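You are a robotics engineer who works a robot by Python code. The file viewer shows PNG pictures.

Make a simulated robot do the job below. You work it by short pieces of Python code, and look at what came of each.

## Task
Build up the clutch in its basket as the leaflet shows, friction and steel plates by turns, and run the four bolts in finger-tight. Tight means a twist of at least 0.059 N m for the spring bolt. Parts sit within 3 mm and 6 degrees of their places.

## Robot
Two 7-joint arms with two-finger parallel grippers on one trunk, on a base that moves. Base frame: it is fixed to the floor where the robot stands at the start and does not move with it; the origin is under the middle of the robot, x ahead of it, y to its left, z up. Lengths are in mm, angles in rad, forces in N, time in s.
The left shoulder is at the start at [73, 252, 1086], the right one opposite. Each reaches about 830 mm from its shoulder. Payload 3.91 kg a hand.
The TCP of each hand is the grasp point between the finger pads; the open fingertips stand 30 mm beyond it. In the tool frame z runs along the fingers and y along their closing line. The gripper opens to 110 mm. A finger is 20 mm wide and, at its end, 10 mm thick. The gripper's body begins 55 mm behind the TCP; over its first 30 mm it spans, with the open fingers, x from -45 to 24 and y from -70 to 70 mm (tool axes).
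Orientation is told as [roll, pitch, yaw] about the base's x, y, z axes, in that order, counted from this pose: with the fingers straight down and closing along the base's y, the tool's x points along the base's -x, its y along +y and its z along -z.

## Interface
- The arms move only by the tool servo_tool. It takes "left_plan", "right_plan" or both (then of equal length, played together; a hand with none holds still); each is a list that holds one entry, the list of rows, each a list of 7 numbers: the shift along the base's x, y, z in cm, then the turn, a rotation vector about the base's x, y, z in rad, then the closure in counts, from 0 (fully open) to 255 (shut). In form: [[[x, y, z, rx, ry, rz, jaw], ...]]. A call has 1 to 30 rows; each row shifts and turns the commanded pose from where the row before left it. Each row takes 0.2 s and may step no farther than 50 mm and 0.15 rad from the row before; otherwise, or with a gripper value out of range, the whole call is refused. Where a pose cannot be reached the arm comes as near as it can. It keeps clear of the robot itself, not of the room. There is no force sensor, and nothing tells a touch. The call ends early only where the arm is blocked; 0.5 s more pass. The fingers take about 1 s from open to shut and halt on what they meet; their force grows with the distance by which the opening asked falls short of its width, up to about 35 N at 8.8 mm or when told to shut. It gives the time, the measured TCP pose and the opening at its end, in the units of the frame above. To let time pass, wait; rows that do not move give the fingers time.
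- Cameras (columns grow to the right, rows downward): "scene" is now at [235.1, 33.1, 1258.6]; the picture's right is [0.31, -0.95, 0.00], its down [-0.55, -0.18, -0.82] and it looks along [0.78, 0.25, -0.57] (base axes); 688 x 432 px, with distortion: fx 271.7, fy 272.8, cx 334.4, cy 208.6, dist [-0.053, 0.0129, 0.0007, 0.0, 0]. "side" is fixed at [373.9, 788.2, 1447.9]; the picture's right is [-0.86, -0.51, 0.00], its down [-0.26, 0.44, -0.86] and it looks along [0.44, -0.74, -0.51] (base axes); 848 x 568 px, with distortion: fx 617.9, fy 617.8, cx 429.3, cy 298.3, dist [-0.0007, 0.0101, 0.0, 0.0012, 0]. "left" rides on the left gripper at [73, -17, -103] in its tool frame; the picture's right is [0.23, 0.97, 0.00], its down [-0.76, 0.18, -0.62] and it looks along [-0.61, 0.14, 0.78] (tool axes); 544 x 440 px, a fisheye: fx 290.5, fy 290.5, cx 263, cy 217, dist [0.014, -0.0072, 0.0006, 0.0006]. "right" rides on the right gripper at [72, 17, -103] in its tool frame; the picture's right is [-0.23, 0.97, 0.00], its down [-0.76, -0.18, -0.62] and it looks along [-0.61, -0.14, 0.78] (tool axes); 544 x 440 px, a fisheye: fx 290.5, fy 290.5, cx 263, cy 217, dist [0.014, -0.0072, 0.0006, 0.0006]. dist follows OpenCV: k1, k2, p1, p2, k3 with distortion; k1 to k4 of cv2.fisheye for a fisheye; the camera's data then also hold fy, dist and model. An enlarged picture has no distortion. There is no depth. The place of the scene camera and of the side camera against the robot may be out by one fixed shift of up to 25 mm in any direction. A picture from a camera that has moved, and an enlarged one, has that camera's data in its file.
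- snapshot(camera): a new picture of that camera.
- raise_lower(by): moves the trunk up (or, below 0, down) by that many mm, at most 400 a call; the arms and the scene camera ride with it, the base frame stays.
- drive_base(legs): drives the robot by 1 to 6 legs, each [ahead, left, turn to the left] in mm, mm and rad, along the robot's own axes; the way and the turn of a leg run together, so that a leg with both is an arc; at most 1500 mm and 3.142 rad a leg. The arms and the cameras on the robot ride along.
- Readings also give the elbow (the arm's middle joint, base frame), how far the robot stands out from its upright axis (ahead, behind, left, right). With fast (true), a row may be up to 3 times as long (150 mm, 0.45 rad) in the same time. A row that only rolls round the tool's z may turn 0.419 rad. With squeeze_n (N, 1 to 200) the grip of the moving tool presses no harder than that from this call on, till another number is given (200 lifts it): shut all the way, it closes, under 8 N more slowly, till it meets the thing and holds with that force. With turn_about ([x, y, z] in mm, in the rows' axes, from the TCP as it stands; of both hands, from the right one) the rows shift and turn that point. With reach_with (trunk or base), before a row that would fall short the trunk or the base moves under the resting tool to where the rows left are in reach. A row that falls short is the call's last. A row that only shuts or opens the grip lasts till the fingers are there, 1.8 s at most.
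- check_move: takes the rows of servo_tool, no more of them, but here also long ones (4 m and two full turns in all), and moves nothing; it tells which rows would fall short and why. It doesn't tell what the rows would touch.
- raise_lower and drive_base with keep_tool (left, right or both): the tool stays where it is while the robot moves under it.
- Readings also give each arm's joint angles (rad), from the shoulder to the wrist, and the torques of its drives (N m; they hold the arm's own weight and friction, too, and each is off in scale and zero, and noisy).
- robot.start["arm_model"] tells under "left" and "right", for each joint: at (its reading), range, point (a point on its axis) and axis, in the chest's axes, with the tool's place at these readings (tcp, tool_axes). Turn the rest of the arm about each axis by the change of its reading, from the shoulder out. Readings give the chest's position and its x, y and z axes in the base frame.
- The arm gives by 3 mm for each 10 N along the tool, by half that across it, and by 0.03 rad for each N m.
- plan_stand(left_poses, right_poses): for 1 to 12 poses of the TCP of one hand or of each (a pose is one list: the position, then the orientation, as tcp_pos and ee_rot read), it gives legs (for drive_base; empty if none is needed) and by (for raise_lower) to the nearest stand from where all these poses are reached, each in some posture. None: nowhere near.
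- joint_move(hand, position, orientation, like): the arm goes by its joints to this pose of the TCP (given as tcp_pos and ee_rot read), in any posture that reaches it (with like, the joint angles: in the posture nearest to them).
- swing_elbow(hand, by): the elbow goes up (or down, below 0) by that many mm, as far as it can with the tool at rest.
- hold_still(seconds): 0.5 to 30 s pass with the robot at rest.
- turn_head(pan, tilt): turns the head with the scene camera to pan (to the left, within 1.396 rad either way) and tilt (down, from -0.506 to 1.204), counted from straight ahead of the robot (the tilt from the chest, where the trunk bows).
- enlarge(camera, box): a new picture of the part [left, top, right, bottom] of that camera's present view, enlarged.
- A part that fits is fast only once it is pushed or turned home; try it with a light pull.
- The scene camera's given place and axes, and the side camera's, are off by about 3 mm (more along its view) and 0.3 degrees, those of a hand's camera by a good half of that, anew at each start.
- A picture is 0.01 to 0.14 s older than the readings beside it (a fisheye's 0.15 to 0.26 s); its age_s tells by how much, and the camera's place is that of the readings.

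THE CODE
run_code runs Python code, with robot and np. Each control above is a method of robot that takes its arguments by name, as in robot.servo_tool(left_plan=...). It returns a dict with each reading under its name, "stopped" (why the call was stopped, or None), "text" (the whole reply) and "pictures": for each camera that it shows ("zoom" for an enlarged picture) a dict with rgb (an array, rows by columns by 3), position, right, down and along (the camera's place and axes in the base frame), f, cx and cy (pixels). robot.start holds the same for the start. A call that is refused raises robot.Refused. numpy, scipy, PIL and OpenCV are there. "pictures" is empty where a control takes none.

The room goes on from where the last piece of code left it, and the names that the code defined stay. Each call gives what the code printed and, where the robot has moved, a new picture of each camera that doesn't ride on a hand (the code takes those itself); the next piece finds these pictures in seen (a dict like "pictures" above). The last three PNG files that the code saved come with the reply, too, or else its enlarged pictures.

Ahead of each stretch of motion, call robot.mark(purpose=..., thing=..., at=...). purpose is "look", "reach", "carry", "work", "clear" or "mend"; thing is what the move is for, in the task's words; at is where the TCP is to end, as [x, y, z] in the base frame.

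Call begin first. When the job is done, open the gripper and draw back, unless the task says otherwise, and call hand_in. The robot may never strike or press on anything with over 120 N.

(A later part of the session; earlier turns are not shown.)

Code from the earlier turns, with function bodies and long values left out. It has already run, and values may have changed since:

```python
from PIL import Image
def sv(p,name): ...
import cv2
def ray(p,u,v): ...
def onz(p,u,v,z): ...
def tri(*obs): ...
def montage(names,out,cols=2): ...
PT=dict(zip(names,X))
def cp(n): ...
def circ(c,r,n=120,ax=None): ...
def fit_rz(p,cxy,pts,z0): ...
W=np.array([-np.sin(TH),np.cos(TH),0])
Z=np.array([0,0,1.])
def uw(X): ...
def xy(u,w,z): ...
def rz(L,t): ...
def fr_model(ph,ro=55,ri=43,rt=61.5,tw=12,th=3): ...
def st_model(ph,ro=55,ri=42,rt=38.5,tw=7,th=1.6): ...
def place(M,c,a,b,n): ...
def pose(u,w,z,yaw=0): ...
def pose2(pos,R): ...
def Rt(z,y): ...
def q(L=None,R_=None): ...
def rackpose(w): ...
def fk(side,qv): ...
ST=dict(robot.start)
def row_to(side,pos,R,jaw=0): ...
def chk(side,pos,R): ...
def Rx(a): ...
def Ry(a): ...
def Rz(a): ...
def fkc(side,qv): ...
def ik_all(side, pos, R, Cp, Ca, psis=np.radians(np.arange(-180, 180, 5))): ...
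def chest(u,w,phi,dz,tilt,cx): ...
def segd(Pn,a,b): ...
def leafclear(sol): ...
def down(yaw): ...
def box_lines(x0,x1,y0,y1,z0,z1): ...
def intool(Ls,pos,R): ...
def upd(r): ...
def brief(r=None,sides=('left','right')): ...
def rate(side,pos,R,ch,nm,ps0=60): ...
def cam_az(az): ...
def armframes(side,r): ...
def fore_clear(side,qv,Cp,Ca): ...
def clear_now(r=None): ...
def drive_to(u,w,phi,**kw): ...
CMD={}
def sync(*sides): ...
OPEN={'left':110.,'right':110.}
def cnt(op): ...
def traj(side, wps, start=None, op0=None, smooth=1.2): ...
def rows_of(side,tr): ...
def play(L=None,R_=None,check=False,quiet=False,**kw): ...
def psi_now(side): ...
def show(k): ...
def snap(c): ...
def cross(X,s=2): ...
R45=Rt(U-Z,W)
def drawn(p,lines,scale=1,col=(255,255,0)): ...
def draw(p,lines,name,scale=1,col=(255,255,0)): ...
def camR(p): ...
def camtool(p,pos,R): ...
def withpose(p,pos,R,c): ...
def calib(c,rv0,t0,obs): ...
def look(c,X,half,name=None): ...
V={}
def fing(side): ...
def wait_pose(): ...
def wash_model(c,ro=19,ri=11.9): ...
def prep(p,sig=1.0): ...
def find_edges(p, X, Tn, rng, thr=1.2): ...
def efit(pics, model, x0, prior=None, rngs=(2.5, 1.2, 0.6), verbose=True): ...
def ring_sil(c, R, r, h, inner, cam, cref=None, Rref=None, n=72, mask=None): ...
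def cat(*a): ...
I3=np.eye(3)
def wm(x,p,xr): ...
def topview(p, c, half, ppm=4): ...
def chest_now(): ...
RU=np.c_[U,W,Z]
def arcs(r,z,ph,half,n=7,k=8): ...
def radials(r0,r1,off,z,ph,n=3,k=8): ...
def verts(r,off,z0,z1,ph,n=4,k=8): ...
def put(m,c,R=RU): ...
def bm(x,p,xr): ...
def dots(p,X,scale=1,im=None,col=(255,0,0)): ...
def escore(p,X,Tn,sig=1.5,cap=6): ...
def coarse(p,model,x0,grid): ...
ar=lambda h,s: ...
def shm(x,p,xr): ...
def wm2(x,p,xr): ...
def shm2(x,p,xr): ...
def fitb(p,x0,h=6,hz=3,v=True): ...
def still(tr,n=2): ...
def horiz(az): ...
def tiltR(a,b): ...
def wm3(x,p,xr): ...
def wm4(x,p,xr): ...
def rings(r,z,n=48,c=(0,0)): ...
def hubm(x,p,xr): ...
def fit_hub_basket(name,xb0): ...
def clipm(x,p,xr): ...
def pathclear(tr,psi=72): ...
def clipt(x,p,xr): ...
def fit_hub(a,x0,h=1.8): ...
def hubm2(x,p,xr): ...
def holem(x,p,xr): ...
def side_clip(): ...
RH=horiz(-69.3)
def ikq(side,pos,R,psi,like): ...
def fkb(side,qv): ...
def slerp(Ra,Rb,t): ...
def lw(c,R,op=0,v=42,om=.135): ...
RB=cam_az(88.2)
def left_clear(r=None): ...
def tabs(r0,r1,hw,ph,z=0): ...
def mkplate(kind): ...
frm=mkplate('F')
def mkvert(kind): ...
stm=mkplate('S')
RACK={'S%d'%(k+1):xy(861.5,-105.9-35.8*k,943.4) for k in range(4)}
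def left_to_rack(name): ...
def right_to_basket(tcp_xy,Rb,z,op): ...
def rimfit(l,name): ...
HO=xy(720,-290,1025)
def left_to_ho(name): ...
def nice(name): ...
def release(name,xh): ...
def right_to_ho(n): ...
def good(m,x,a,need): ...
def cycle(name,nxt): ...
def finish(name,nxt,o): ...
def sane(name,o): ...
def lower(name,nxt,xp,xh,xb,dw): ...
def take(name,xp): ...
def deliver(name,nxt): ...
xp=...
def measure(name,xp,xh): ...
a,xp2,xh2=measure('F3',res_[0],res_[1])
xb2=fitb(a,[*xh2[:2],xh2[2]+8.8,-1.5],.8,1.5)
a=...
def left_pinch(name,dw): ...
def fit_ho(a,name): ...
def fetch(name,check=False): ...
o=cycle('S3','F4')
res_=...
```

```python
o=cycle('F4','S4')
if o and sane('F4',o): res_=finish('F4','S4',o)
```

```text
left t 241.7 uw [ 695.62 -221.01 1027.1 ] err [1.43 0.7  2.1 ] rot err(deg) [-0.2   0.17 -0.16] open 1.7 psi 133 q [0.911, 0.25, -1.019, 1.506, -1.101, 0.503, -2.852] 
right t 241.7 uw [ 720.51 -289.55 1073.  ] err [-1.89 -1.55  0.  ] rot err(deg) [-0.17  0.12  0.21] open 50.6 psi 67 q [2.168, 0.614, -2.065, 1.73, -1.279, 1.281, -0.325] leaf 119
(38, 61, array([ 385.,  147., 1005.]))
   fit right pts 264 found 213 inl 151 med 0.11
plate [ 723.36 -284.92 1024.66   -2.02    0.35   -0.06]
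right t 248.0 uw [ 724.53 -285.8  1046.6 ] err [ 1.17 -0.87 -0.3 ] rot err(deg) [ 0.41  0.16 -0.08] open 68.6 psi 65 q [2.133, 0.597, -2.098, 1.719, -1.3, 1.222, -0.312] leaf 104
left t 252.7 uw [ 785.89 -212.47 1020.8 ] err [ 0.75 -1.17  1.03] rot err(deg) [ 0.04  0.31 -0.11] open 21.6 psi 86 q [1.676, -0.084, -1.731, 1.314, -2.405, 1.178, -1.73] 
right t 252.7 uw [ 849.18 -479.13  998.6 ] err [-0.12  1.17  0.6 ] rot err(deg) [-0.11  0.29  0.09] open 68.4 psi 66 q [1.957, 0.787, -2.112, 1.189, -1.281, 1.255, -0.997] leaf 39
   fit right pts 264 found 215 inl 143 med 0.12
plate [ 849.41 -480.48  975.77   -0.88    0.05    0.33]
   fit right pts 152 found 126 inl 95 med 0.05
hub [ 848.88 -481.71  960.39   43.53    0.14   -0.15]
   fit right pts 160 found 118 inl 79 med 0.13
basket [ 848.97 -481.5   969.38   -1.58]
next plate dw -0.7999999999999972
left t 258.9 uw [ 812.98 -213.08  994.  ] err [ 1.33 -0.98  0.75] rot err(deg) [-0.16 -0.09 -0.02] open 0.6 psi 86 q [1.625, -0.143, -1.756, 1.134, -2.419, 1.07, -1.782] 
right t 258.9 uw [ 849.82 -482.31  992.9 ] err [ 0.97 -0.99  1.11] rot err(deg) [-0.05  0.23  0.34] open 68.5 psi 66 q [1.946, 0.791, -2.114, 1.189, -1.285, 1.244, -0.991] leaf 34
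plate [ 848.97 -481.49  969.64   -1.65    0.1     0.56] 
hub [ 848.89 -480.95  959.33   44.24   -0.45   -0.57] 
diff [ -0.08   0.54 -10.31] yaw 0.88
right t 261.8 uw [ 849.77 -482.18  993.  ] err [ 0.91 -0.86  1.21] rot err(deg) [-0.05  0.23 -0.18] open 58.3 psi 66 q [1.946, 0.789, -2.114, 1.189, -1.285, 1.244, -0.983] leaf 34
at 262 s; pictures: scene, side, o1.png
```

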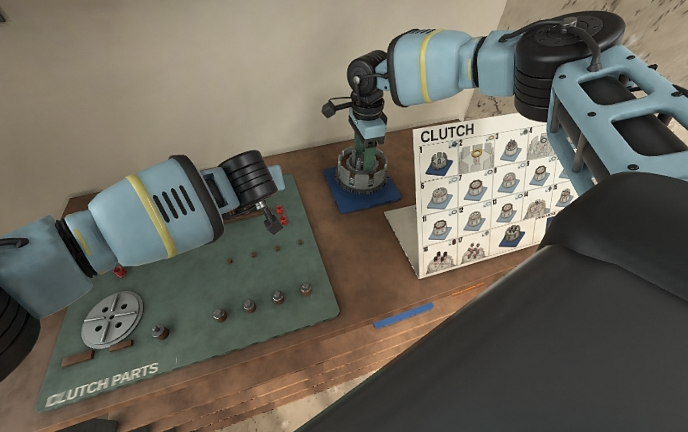

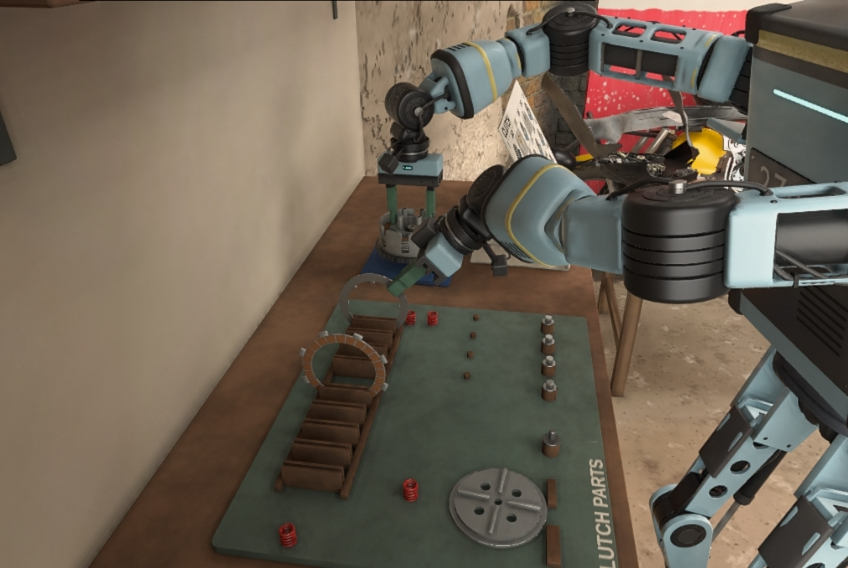

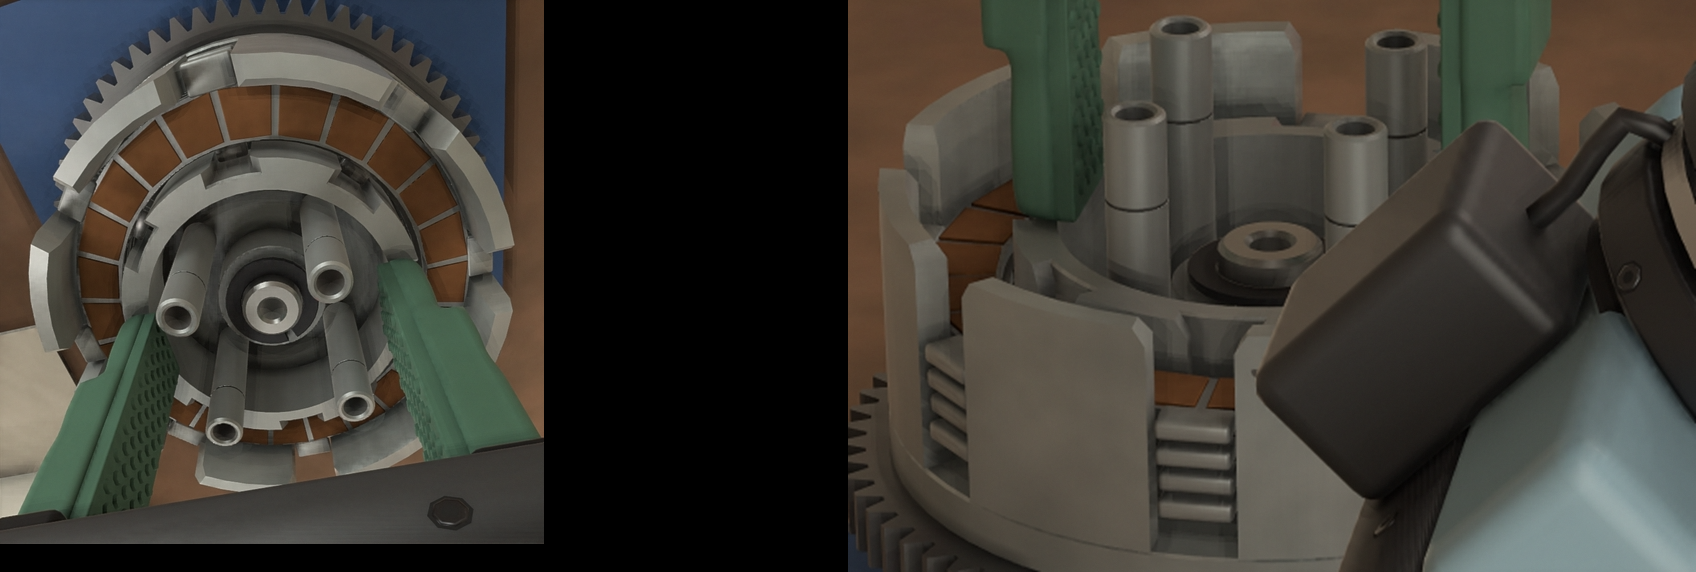

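```python
tl=left_to_ho('S4'); tr=right_to_ho(len(tl))
gap=[]
for (pl,Rl,_),(pr,Rr,_) in zip(tl,tr):
    c=pl+71*Rl[:,2]; ringp=circ(c,56,40,(Rl[:,0],Rl[:,2])); gap.append(int(min(segd(ringp,pr+Rr@[0,s*30,25],pr+Rr@[0,s*30,-60]) for s in(1,-1))))
print(gap)
if min(gap[:-4])>35:
    o=cycle('S4','F5')
    if o and sane('S4',o): res_=finish('S4','F5',o)
```

```text
[267, 267, 267, 268, 267, 265, 259, 253, 248, 245, 239, 232, 212, 178, 140, 105, 74, 31, 24, 32]
left t 266.5 uw [ 694.77 -222.83 1024.6 ] err [ 0.58 -1.11 -0.4 ] rot err(deg) [ 0.06 -0.04 -0.05] open 0.5 psi 132 q [0.916, 0.255, -1.037, 1.506, -1.082, 0.489, -2.868] 
right t 266.5 uw [ 723.2  -289.57 1072.7 ] err [ 0.8  -1.57 -0.3 ] rot err(deg) [-0.17  0.01 -0.02] open 49.6 psi 67 q [2.161, 0.613, -2.063, 1.723, -1.281, 1.283, -0.325] leaf 119
(39, 62, array([ 387.,  147., 1008.]))
   fit right pts 264 found 219 inl 128 med 0.14
plate [ 720.07 -288.41 1023.85   20.58    0.56    0.07]
right t 272.8 uw [ 721.   -288.35 1047.7 ] err [0.93 0.06 0.8 ] rot err(deg) [ 0.34 -0.13 -0.07] open 66.2 psi 66 q [2.129, 0.609, -2.094, 1.74, -1.314, 1.222, -0.302] leaf 103
left t 277.6 uw [ 784.94  -38.98 1023.5 ] err [-0.69  0.32  0.13] rot err(deg) [-0.   -0.09 -0.03] open 21.9 psi 89 q [1.639, 0.379, -1.665, 1.604, -2.442, 1.086, -1.885] 
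right t 277.6 uw [ 848.53 -481.24  998.3 ] err [-0.77 -0.94  0.3 ] rot err(deg) [0.12 0.17 0.07] open 66.2 psi 67 q [1.946, 0.792, -2.103, 1.189, -1.288, 1.253, -1.4] leaf 39
   fit right pts 264 found 228 inl 148 med 0.11
plate [ 849.41 -480.44  975.06   -1.47   -1.03    1.08]
   fit right pts 152 found 117 inl 82 med 0.06
hub [ 849.11 -480.12  960.67   43.55   -0.04   -0.02]
   fit right pts 160 found 119 inl 101 med 0.06
basket [ 848.99 -479.98  969.42   -1.56]
next plate dw -1.0999999999999974
left t 283.8 uw [811.85 -39.51 998.4 ] err [-0.3   0.89  1.55] rot err(deg) [ 0.   -0.03  0.03] open 1.9 psi 89 q [1.6, 0.314, -1.677, 1.45, -2.447, 1.0, -1.927] 
right t 283.8 uw [ 849.74 -480.66  992.1 ] err [ 0.75 -0.68  0.03] rot err(deg) [0.12 0.17 0.05] open 66.2 psi 66 q [1.936, 0.789, -2.103, 1.189, -1.29, 1.243, -1.396] leaf 35
plate [ 849.06 -480.17  968.43   -1.4    -0.21    0.26] 
hub [ 849.43 -481.39  960.14   43.66   -0.1    -0.08] 
diff [ 0.36 -1.22 -8.29] yaw 0.06
NOT RELEASED
at 286 s; pictures: scene, side, o1.png
```

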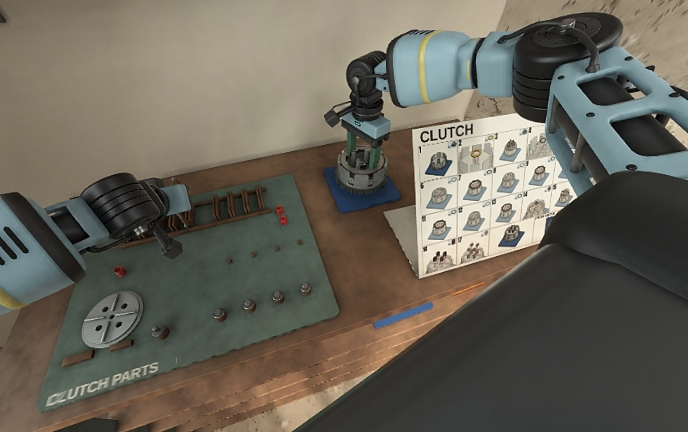

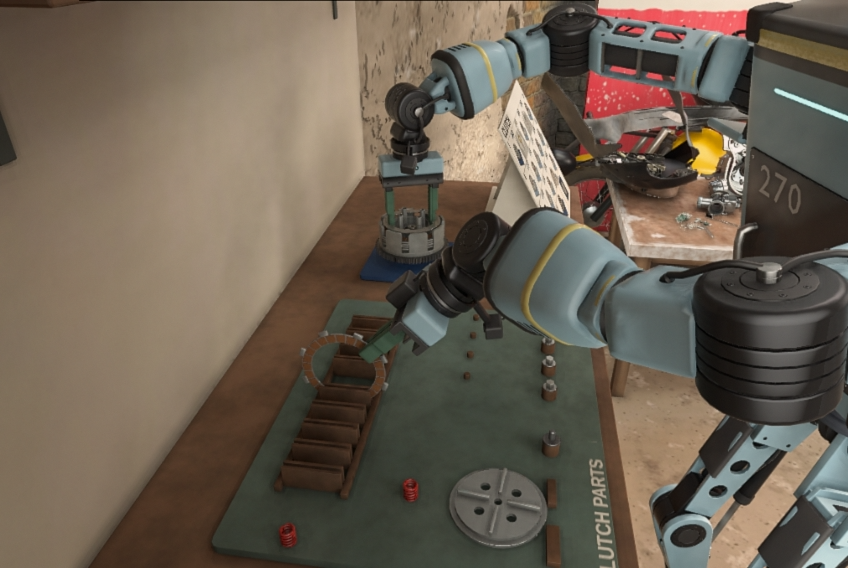

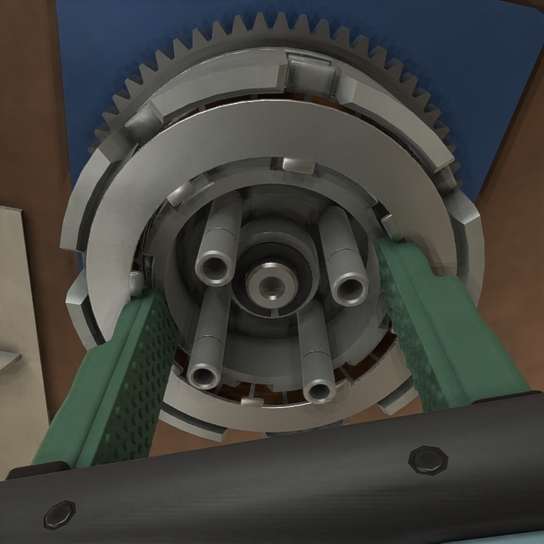

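```python
def nudge_release(name,xp,xh):
    for it in range(3):
        g,Rg=CMD['right']; d=xy(xh[0]-xp[0],xh[1]-xp[1],0)
        robot.mark(purpose='carry',thing=nice(name),at=[float(v) for v in g+d])
        play(R_=[(g+d,Rg,OPEN['right'])]*3)
        xp=xp.copy(); xp[:3]+=uw(d); x0=xh.copy(); x0[2]+=1
        a,xp,xh=measure(name,xp,x0); print('diff',xh[:3]-xp[:3],'yaw',round(xh[3]-45-xp[3],2))
        if np.hypot(*(xh[:2]-xp[:2]))<(0.55 if name[0]=='S' else .8):
            a,b=release(name,xh); montage([a['rgb'],b['rgb']],'o1.png'); return True
    sv(a,'o1.png'); return False
nudge_release('S4',*res_)
```

```text
right t 287.4 uw [ 849.17 -480.74  992.3 ] err [-0.19  0.45  0.23] rot err(deg) [0.12 0.17 0.05] open 66.2 psi 66 q [1.934, 0.789, -2.103, 1.183, -1.29, 1.244, -1.4] leaf 35
diff [-0.22 -0.14 -8.64] yaw 1.57
right t 290.4 uw [ 849.17 -480.74  992.2 ] err [-0.19  0.45  0.13] rot err(deg) [0.12 0.17 0.05] open 59.4 psi 66 q [1.934, 0.789, -2.103, 1.183, -1.29, 1.244, -1.4] leaf 35
at 290 s; pictures: scene, side, o1.png
```

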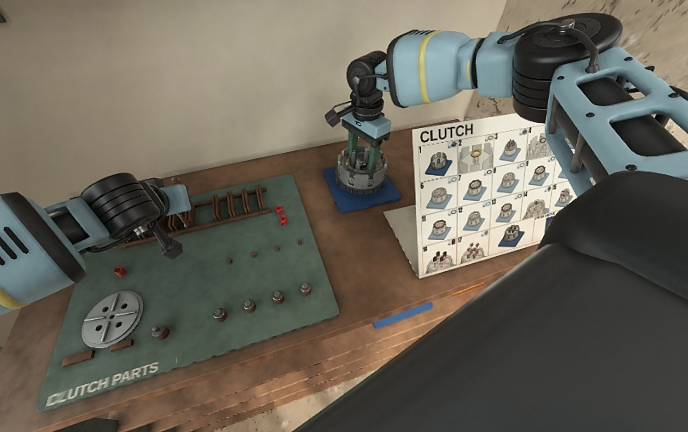

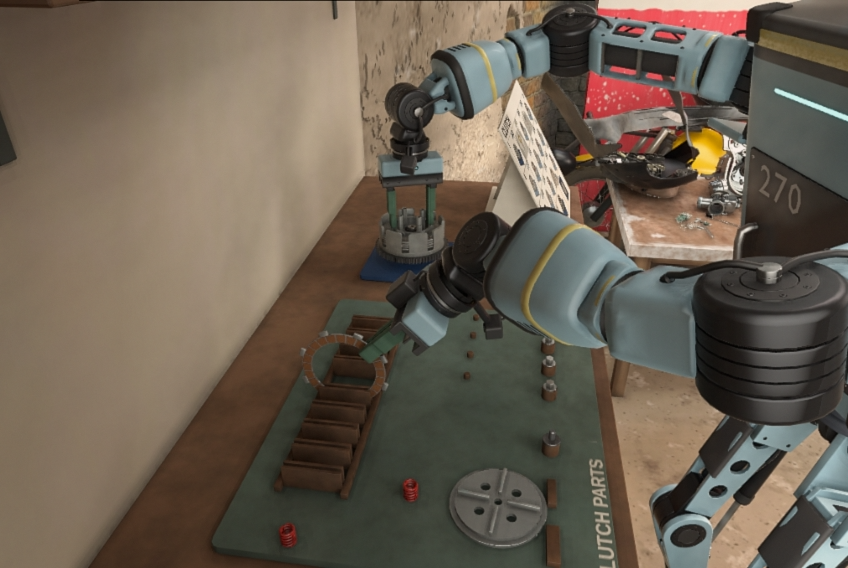

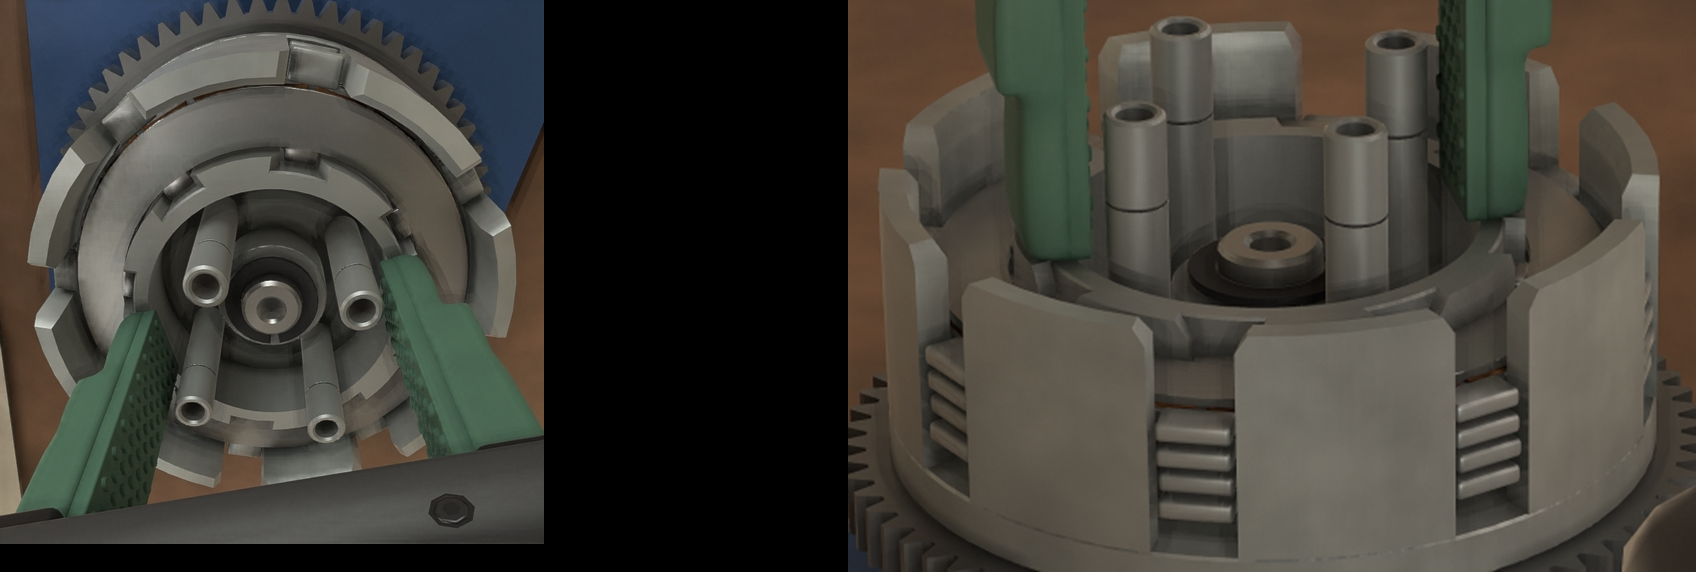

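```python
def left_park():
    gl,Rl=CMD['left']
    return traj('left',[(gl-26*Rl[:,2],Rl,18,22),(xy(665,20,1070),slerp(Rl,R45,.7),40),(xy(600,200,1090),R45,60,36)])
o=cycle('F5',None)
if o and sane('F5',o):
    res_=finish('F5',None,o)
    if res_ and abs(res_[1][3]-43.6)<2: nudge_release('F5',*res_)
```

```text
left t 295.1 uw [ 692.98 -222.2  1025.5 ] err [-1.22 -0.49  0.5 ] rot err(deg) [ 0.3  -0.01 -0.22] open 1.9 psi 135 q [0.89, 0.241, -0.995, 1.513, -1.152, 0.52, -2.826] 
right t 295.1 uw [ 721.22 -287.57 1072.9 ] err [-1.18  0.43 -0.1 ] rot err(deg) [-0.11  0.18 -0.19] open 50.4 psi 66 q [2.168, 0.604, -2.075, 1.719, -1.271, 1.272, -0.325] leaf 121
(39, 61, array([ 383.,  142., 1003.]))
   fit right pts 264 found 219 inl 123 med 0.17
plate [ 718.41 -289.62 1025.05   -3.89    0.77    0.83]
right t 301.4 uw [ 719.67 -289.75 1046.5 ] err [ 0.92  0.18 -0.4 ] rot err(deg) [-0.13  0.16  0.3 ] open 68.6 psi 66 q [2.122, 0.616, -2.089, 1.73, -1.295, 1.229, -0.293] leaf 100
left t 306.9 uw [ 599.73  198.81 1089.3 ] err [-0.27 -1.19 -0.7 ] rot err(deg) [ 0.16  0.02 -0.27] open 60.0 psi 93 q [1.44, 1.33, -1.283, 2.251, -2.203, 1.011, -2.307] 
right t 306.9 uw [ 849.5  -480.45  997.8 ] err [ 0.2  -0.15 -0.2 ] rot err(deg) [ 0.11 -0.06  0.15] open 68.7 psi 66 q [1.963, 0.791, -2.128, 1.197, -1.276, 1.243, -0.997] leaf 40
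   fit right pts 264 found 221 inl 149 med 0.13
plate [ 849.34 -478.66  975.07   -2.1    -0.3    -1.18]
   fit right pts 152 found 121 inl 93 med 0.04
hub [ 849.57 -480.69  960.22   43.58   -0.05    0.01]
   fit right pts 160 found 119 inl 88 med 0.09
basket [ 849.63 -480.5   969.     -1.62]
right t 310.1 uw [ 849.73 -482.81  991.  ] err [ 0.14 -0.67 -0.62] rot err(deg) [ 0.17 -0.    0.13] open 68.6 psi 65 q [1.95, 0.791, -2.126, 1.19, -1.278, 1.232, -1.011] leaf 36
plate [ 849.65 -480.48  969.29   -1.56    0.12   -0.3 ] 
hub [ 849.42 -480.99  960.     43.61   -0.07    0.04] 
diff [-0.23 -0.52 -9.29] yaw 0.17
right t 312.9 uw [ 849.73 -482.81  991.  ] err [ 0.14 -0.67 -0.62] rot err(deg) [ 0.17 -0.    0.13] open 58.9 psi 65 q [1.95, 0.791, -2.126, 1.19, -1.278, 1.232, -1.011] leaf 36
at 313 s; pictures: scene, side, o1.png
```

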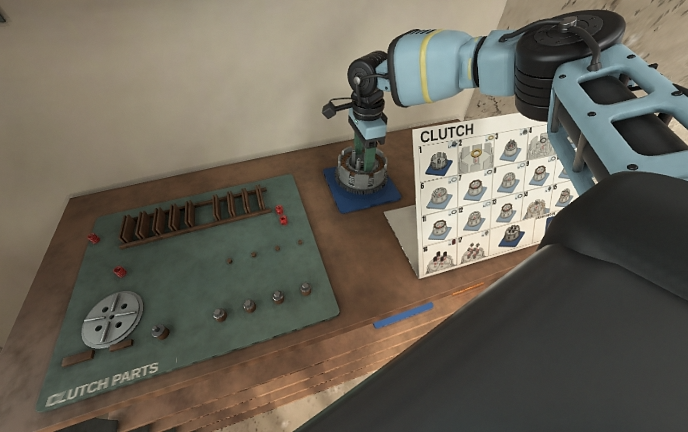

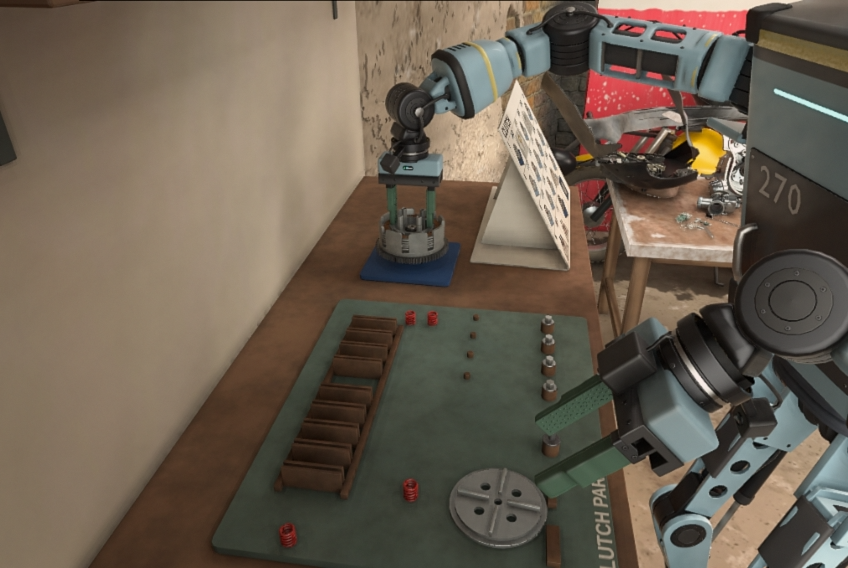

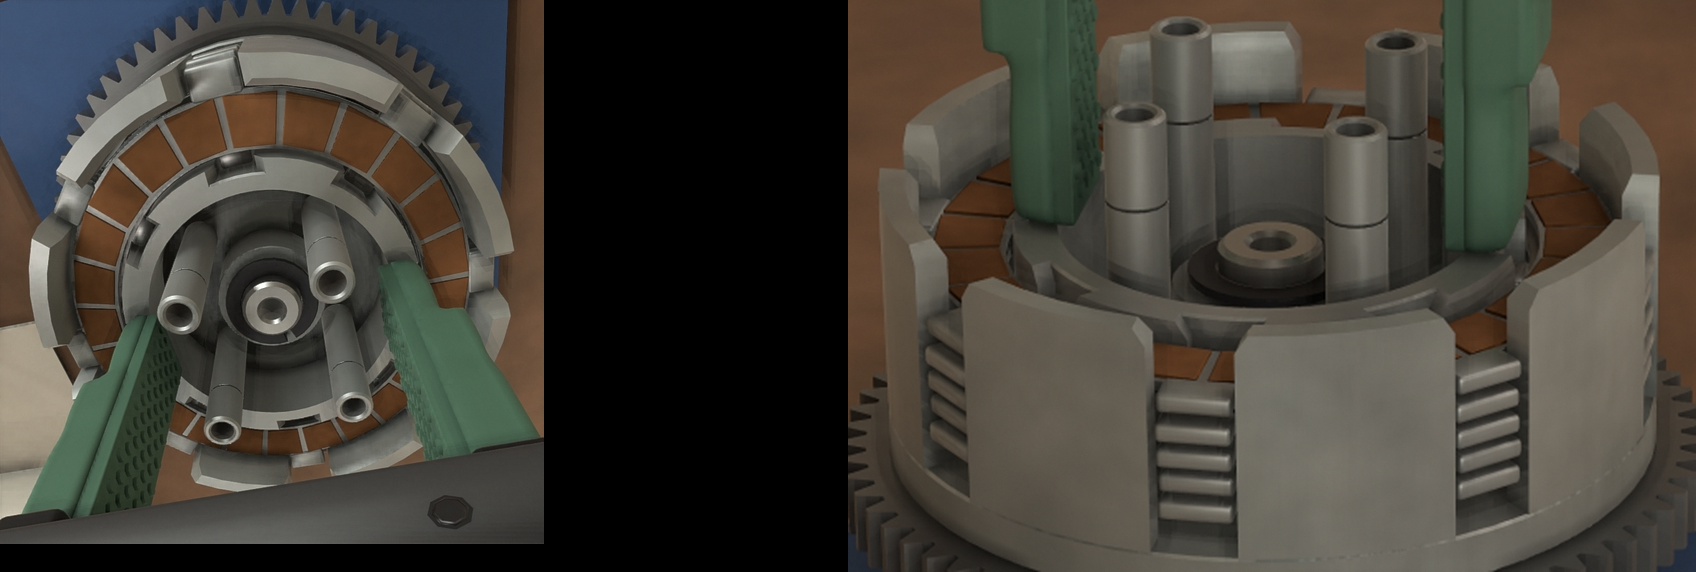

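```python
a=look('scene',xy(592,7,908),30,'cpu'); b=look('scene',xy(592,-260.5,905),28,'cbo'); c=look('side',xy(749.5,100.7,900),18,'ssp'); d=look('side',xy(592,-206,905),24,'sbo')
def crop(p,h=380): im=p['rgb']; H,Wd=im.shape[:2]; s=h/H; im=cv2.resize(im,None,fx=s,fy=s,interpolation=cv2.INTER_AREA); x=(im.shape[1]-h)//2; return im[:,x:x+h]
montage([crop(a),crop(b),crop(c),crop(d)],'o1.png',4)
def zat(p,uv,c,r):
    o,d=ray(p,*uv); a=d[:2]@d[:2]; b=2*(o[:2]-c[:2])@d[:2]; cc=(o[:2]-c[:2])@(o[:2]-c[:2])-r*r
    t=(-b-np.sqrt(max(b*b-4*a*cc,0)))/2/a; return (o+t*d)[2]
ps=cp('s_pp'); ps['cam']='side'; PPc=PT['hC']
print('pp boss',fit_rz(ps,PPc[:2],[(137,300),(518,345),(330,176),(330,476),(190,425),(470,440),(200,205),(470,235)],896))
print('pp flange',fit_rz(ps,PPc[:2],[(113,320),(543,350),(335,508),(170,445),(490,462),(320,167)],892))
for nm,uv in [('ribA end',(152,262)),('ribA in',(288,288)),('ribB in',(370,310)),('ribB end',(511,337)),('ribC end',(358,170)),('ribD end',(294,448))]:
    print(nm,[ (uw(onz(ps,*uv,z))-uw(PPc))[:2].round(1).tolist() for z in(900,902)])
draw(ps,[circ(xy(*uw(PPc)[:2],896.2),49),circ(xy(*uw(PPc)[:2],892.3),55),circ(xy(*uw(PPc)[:2],889),55)]+[circ(PT[k],6) for k in('hBR','hFR','hBL','hFL')]+[circ(PT['hC'],4.7)],'o2.png')
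```

```text
pp boss (array([ 47.98, 895.24]), np.float64(0.6513178599929645))
pp flange (array([ 54.01, 892.03]), np.float64(0.421048817958102))
ribA end [[45.1, -7.4], [45.0, -5.6]]
ribA in [[10.2, -3.9], [10.2, -2.1]]
ribB in [[-10.6, 0.2], [-10.5, 2.0]]
ribB end [[-45.5, 3.6], [-45.3, 5.4]]
ribC end [[-5.6, -46.5], [-5.6, -44.5]]
ribD end [[5.7, 44.3], [5.7, 45.9]]
at 313 s; pictures: o1.png, o2.png
```

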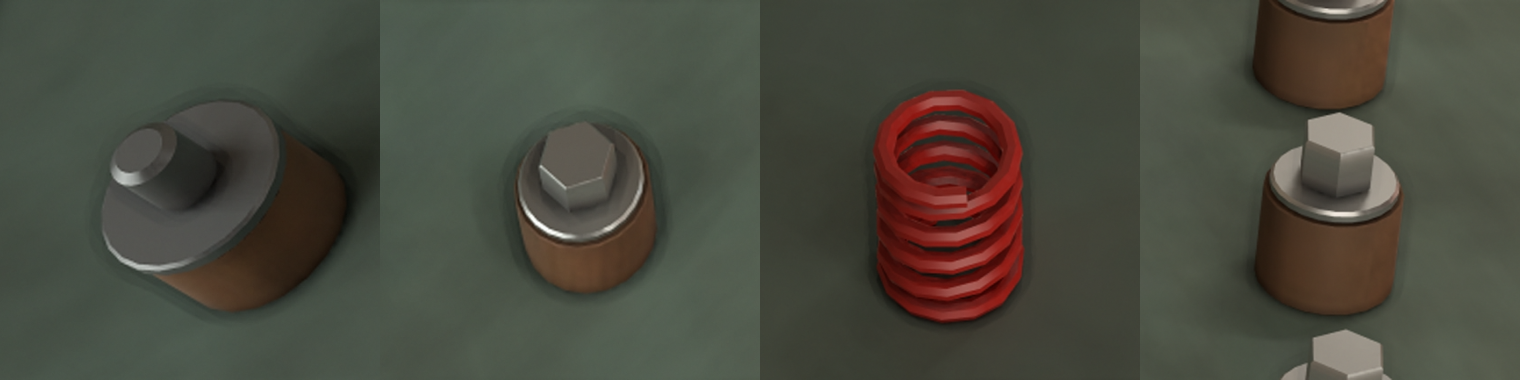

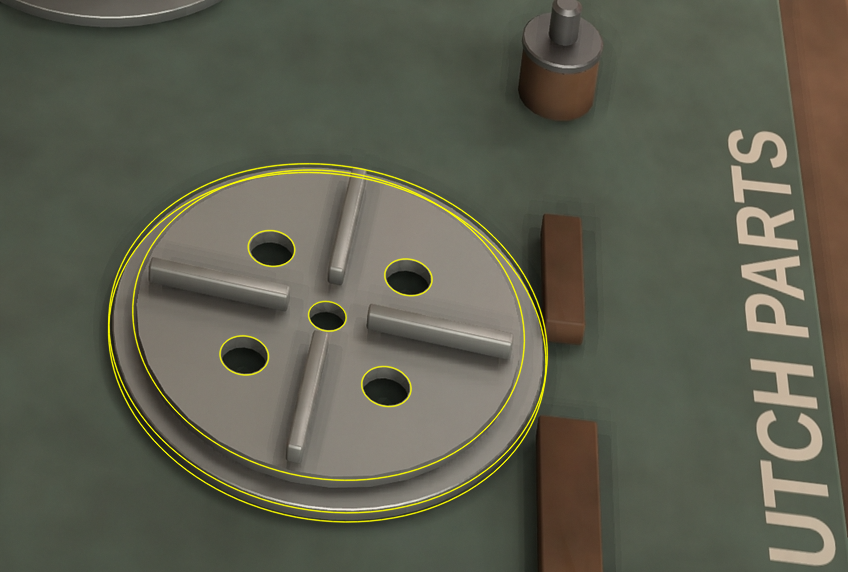

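```python
def lean(az_cam,deg):
    # fingers down, leaning about the closing axis; positive leans the wrist towards the camera's side
    R=cam_az(az_cam); return R@Ry(np.radians(-deg))
print(uw(lean(90,20)[:,2]))
def rate2(pos,R,ch,nm):
    so=[x for x in ik_all('right',pos,R,*ch,psis=np.radians([55,60,65,70,75,80,90])) if x[1][5]>0 and x[1][1]<1.6]
    if not so: print('  ',nm,'NONE'); return
    print('  ',nm,'D %.0f'%np.linalg.norm(so[0][3]-so[0][4]),[(int(round(np.degrees(x[0]))),int(fore_clear('right',x[1],*ch))) for x in so],[x[1] for x in so if abs(x[0]-np.radians(70))<.01])
for (u,w,phi) in [(218,-20,20),(218,-40,18),(218,20,16)]:
    ch=chest(u,w,phi,153,.197,-3); print(u,w,phi)
    rate2(xy(849,-480,990),cam_az(88),ch,'basket pusher'); rate2(xy(867,-498,1000),cam_az(88),ch,'far post')
    rate2(xy(592,7,943),cam_az(88),ch,'pusher'); rate2(xy(651,102,927),cam_az(83),ch,'pp'); rate2(xy(749,101,928),cam_az(88),ch,'spr2'); rate2(xy(592,-260,940),cam_az(90),ch,'b4')
    for dg in(25,32):
        R=lean(40,-dg); rate2(xy(866,179,905)-22*R[:,2],R,ch,'spr1 %d'%dg)
```

```text
[ 0.   -0.34 -0.94]
218 -20 20
   basket pusher D 580 [(60, 30), (65, 24), (70, 18), (75, 12), (80, 6), (90, -6)] [array([ 1.98,  1.23, -2.13,  1.08, -1.33,  1.29, -1.4 ])]
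   far post D 603 [(55, 43), (60, 38), (65, 33), (70, 28), (75, 22), (80, 17), (90, 7)] [array([ 1.92,  1.17, -2.07,  0.9 , -1.3 ,  1.33, -1.51])]
   pusher D 392 [(55, 257), (60, 236), (65, 216), (70, 198), (75, 181), (80, 166), (90, 146)] [array([ 1.88,  0.47, -2.06,  2.02, -1.67,  1.13,  0.36])]
   pp D 501 [(55, 303), (60, 291), (65, 279), (70, 268), (75, 257), (80, 248), (90, 235)] [array([ 1.8 ,  0.21, -2.01,  1.54, -1.52,  1.14,  0.21])]
   spr2 D 570 [(55, 300), (60, 291), (65, 283), (70, 275), (75, 269), (80, 263), (90, 255)] [array([ 1.75,  0.18, -1.98,  1.15, -1.41,  1.19, -0.24])]
   b4 D 296 [(75, 110), (80, 107), (90, 104)] []
   spr1 25 D 623 [(55, 329), (60, 325), (65, 322), (70, 319), (75, 316), (80, 314), (90, 310)] [array([ 1.65, -0.01, -1.98,  0.68, -1.51,  0.82,  0.41])]
   spr1 32 D 605 [(55, 312), (60, 306), (65, 301), (70, 296), (75, 292), (80, 288), (90, 283)] [array([ 1.66,  0.09, -1.99,  0.88, -1.73,  0.69,  0.65])]
218 -40 18
   basket pusher D 579 [(55, 36), (60, 31), (65, 25), (70, 19), (75, 12), (80, 6), (90, -6)] [array([ 1.95,  1.16, -2.1 ,  1.09, -1.33,  1.29, -1.35])]
   far post D 601 [(55, 43), (60, 38), (65, 33), (70, 28), (75, 23), (80, 17), (90, 7)] [array([ 1.9 ,  1.1 , -2.05,  0.91, -1.3 ,  1.33, -1.46])]
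   pusher D 413 [(55, 252), (60, 233), (65, 214), (70, 196), (75, 180), (80, 166), (90, 147)] [array([ 1.87,  0.37, -2.04,  1.94, -1.64,  1.13,  0.33])]
   pp D 523 [(55, 299), (60, 288), (65, 277), (70, 267), (75, 258), (80, 250), (90, 238)] [array([ 1.79,  0.11, -2.  ,  1.43, -1.49,  1.15,  0.16])]
   spr2 D 590 [(55, 300), (60, 293), (65, 286), (70, 280), (75, 275), (80, 270), (90, 264)] [array([ 1.73,  0.05, -1.98,  1.  , -1.37,  1.21, -0.3 ])]
   b4 D 303 [(70, 107), (75, 104), (80, 101), (90, 96)] [array([ 2.11,  1.24, -2.4 ,  2.35, -1.86,  1.14, -0.13])]
   spr1 25 NONE
   spr1 32 D 625 [(55, 316), (60, 313), (65, 310), (70, 307), (75, 304), (80, 302), (90, 298)] [array([ 1.63, -0.07, -1.99,  0.66, -1.6 ,  0.69,  0.5 ])]
218 20 16
   basket pusher D 609 [(55, 29), (60, 25), (65, 20), (70, 14), (75, 9), (80, 4), (90, -5)] [array([ 1.85,  1.1 , -2.  ,  0.84, -1.3 ,  1.33, -1.56])]
   far post D 632 [(55, 34), (60, 30), (65, 27), (70, 23), (75, 20), (80, 17), (90, 11)] [array([ 1.78,  0.99, -1.94,  0.56, -1.26,  1.39, -1.72])]
   pusher D 383 [(55, 259), (60, 238), (65, 218), (70, 199), (75, 183), (80, 168), (90, 150)] [array([ 1.89,  0.51, -2.07,  2.06, -1.69,  1.13,  0.29])]
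   pp D 489 [(55, 313), (60, 299), (65, 285), (70, 272), (75, 260), (80, 251), (90, 238)] [array([ 1.81,  0.24, -2.01,  1.6 , -1.54,  1.14,  0.17])]
   spr2 D 562 [(55, 312), (60, 302), (65, 292), (70, 284), (75, 276), (80, 270), (90, 261)] [array([ 1.76,  0.19, -1.98,  1.2 , -1.42,  1.18, -0.28])]
   b4 D 314 [(75, 128), (80, 126), (90, 123)] []
   spr1 25 D 617 [(55, 344), (60, 340), (65, 336), (70, 332), (75, 328), (80, 326), (90, 321)] [array([ 1.66,  0.02, -1.98,  0.76, -1.51,  0.8 ,  0.39])]
   spr1 32 D 598 [(55, 326), (60, 319), (65, 313), (70, 307), (75, 302), (80, 298), (90, 292)] [array([ 1.67,  0.1 , -1.99,  0.94, -1.73,  0.67,  0.61])]
at 313 s; pictures: none, as the robot has not moved
```

```python
g,Rg=CMD['right']; RB=cam_az(88.6); PU=xy(593,7.5,0)
tr=still(traj('right',[(g+Z*36,Rg,None,22),(g+xy(-14,20,50),RB,None,34),(xy(690,-190,1020),RB,30),(PU+xy(6,-14,985),RB,22,40),(PU+Z*958,RB,22,18)]))
print(pathclear(tr))
if play(R_=tr,check=True):
    robot.mark(purpose='reach',thing='pusher',at=[float(v) for v in PU+Z*943])
    play(R_=tr)
    a=look('right',PU+Z*915,22,'rpu'); b=look('side',PU+Z*912,24,'spu')
    montage([a['rgb'],drawn(b,fing('right'))],'o1.png')
```

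```text
[(34, 63), (60, 60), (57, 82), (67, 125), (95, 189), (101, 261), (118, 332), (163, 403), (189, 437), (192, 441)]
check 20 rows: every row is in reach
right t 316.9 uw [594.83   7.62 958.8 ] err [1.83 0.12 0.8 ] rot err(deg) [ 0.29 -0.01  0.04] open 22.7 psi 64 q [1.868, -0.237, -2.026, 1.222, -1.299, 1.157, 0.059] leaf 207
at 317 s; pictures: scene, side, o1.png
```

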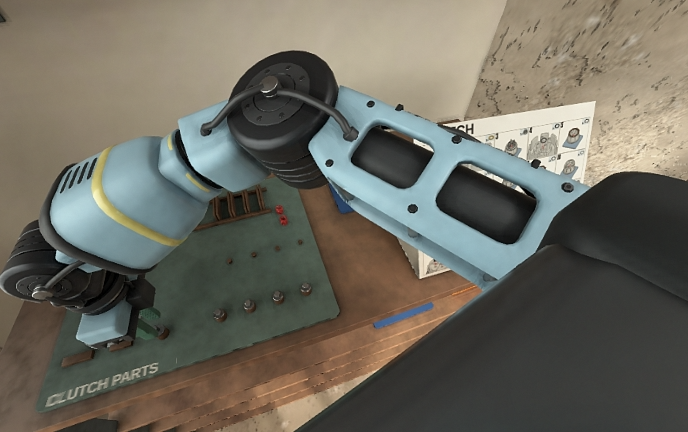

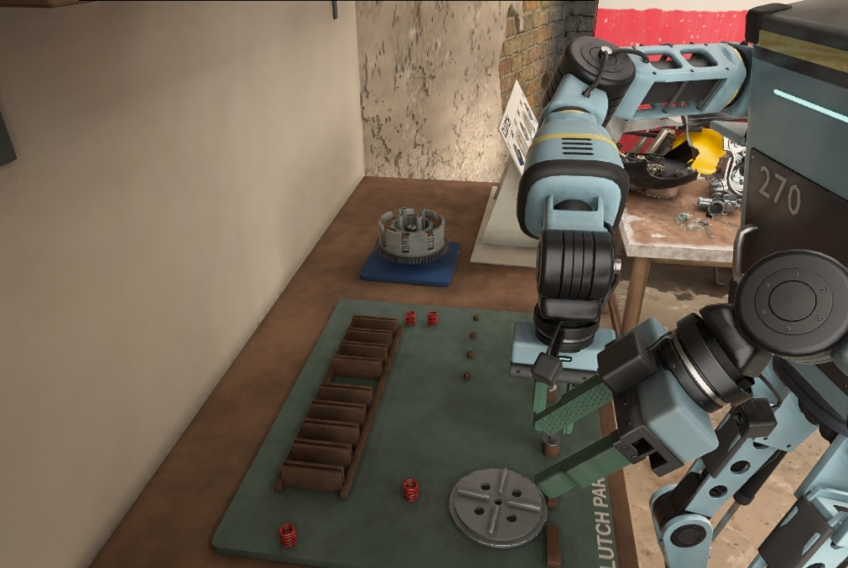

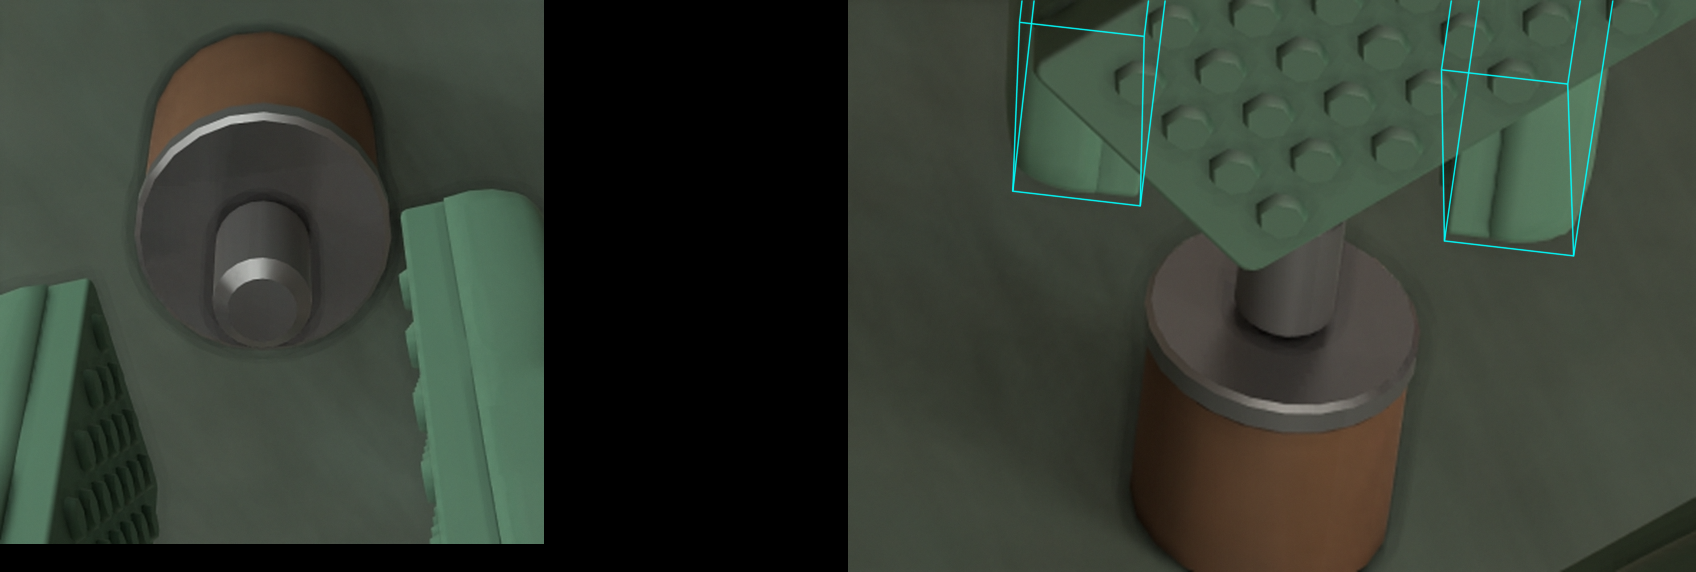

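```python
import inspect
p=V['rpu']; print(p['rgb'].shape, p['f'], V['spu']['rgb'].shape)
Image.fromarray(p['rgb']).save('o1.png'); Image.fromarray(V['spu']['rgb']).save('o2.png')
print(uw(onz(p,262,312,922)), uw(onz(p,264,233,911)))
```

```text
(544, 544, 3) 1920.5 (572, 848, 3)
[592.42   8.52 922.  ] [592.96  10.04 911.  ]
at 317 s; pictures: o1.png, o2.png
```

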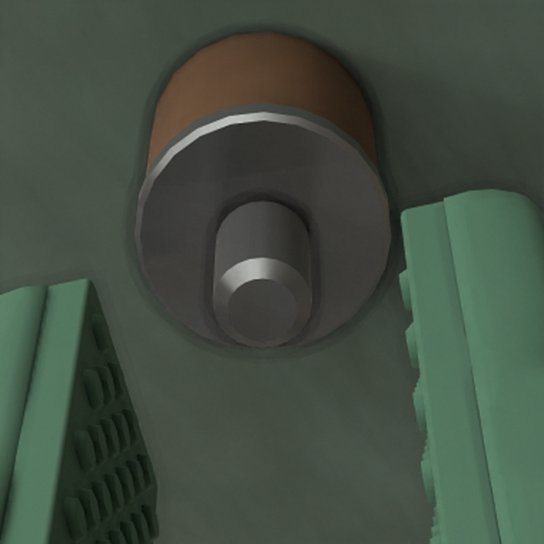

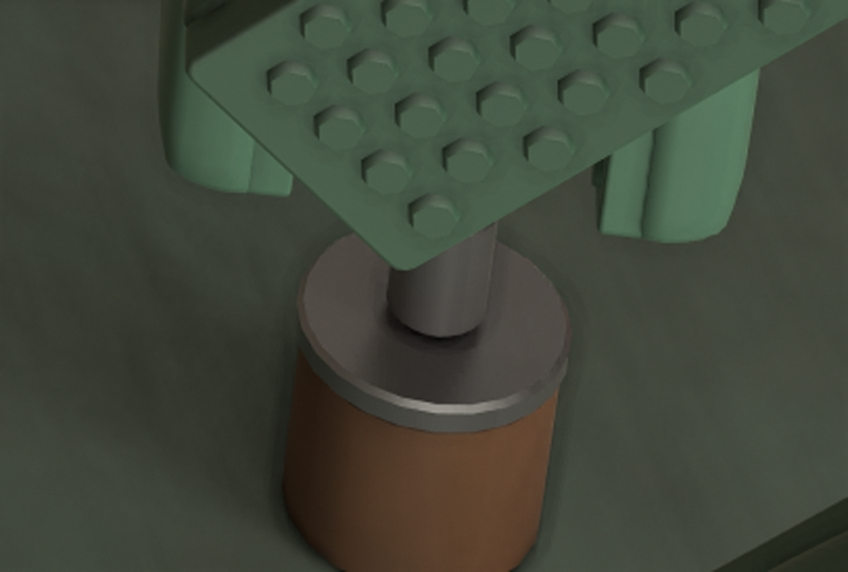

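```python
a=V['rpu']; s=V['spu']
def pum(x,p,xr):
    c=xy(*x[:3]); cr=xy(*xr[:3])
    return ring_sil(c,I3,x[3],x[4],False,p['position'],cref=cr)
X,e=tri((a,264,233),(s,435,318)); print(uw(X),e)
x0=[*uw(X),10.8,2.2]
x=efit([a,s],pum,x0,prior=[5,5,5,1,1],rngs=(1.5,0.8,0.5)); print(x)
xa=efit([a],pum,x,prior=[5,5,0.01,1,0.3],rngs=(1.0,0.6,0.4)); print(xa)
xs=efit([s],pum,x,prior=[5,5,0.01,1,0.3],rngs=(1.0,0.6,0.4)); print(xs)
def pul(x,zt=11): 
    c=xy(*x[:3]); return [circ(c,x[3]),circ(c-Z*x[4],x[3]),circ(c,4),circ(c+Z*zt,3),circ(c+Z*(zt-1),4)]
montage([drawn(a,pul(xa)+fing('right')),drawn(s,pul(xs)+fing('right'))],'o1.png')
```

```text
[592.51   9.95 910.86] [0.43, 0.43]
   fit right pts 72 found 65 inl 40 med 0.15
   fit side pts 72 found 62 inl 47 med 0.05
[592.06   8.55 909.9   10.78   2.31]
   fit right pts 72 found 72 inl 69 med 0.02
[592.65   9.36 909.9   10.89  -0.1 ]
   fit side pts 72 found 63 inl 56 med 0.06
[591.93   8.49 909.9   10.72   2.43]
at 317 s; pictures: o1.png
```

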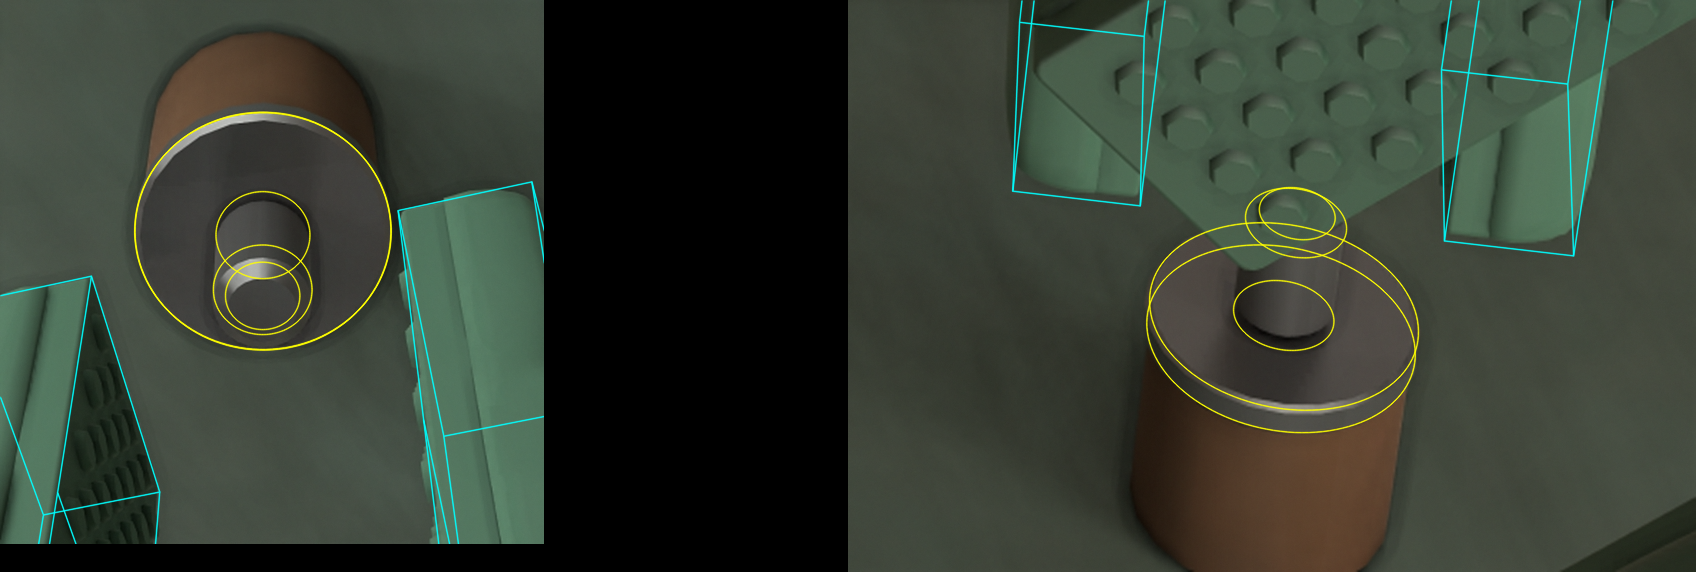

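```python
PU=xy(592.6,9.2,0)
robot.mark(purpose='reach',thing='pusher',at=[float(v) for v in PU+Z*942.5])
tr=traj('right',[(PU+Z*942.5,RB,22,8)])
tr=tr+[(tr[-1][0],RB,22),(tr[-1][0],RB,0)]
r=play(R_=still(tr,1),squeeze_n=25)
a=look('right',PU+Z*912,22,'rpu2'); s=look('side',PU+Z*912,25,'spu2')
montage([drawn(a,fing('right')),s['rgb']],'o1.png')
```

```text
right t 319.1 uw [593.32   9.75 943.  ] err [0.72 0.55 0.5 ] rot err(deg) [ 0.29 -0.01  0.04] open 6.5 psi 64 q [1.834, -0.251, -2.044, 1.197, -1.314, 1.14, 0.059] leaf 207
at 319 s; pictures: scene, side, o1.png
```

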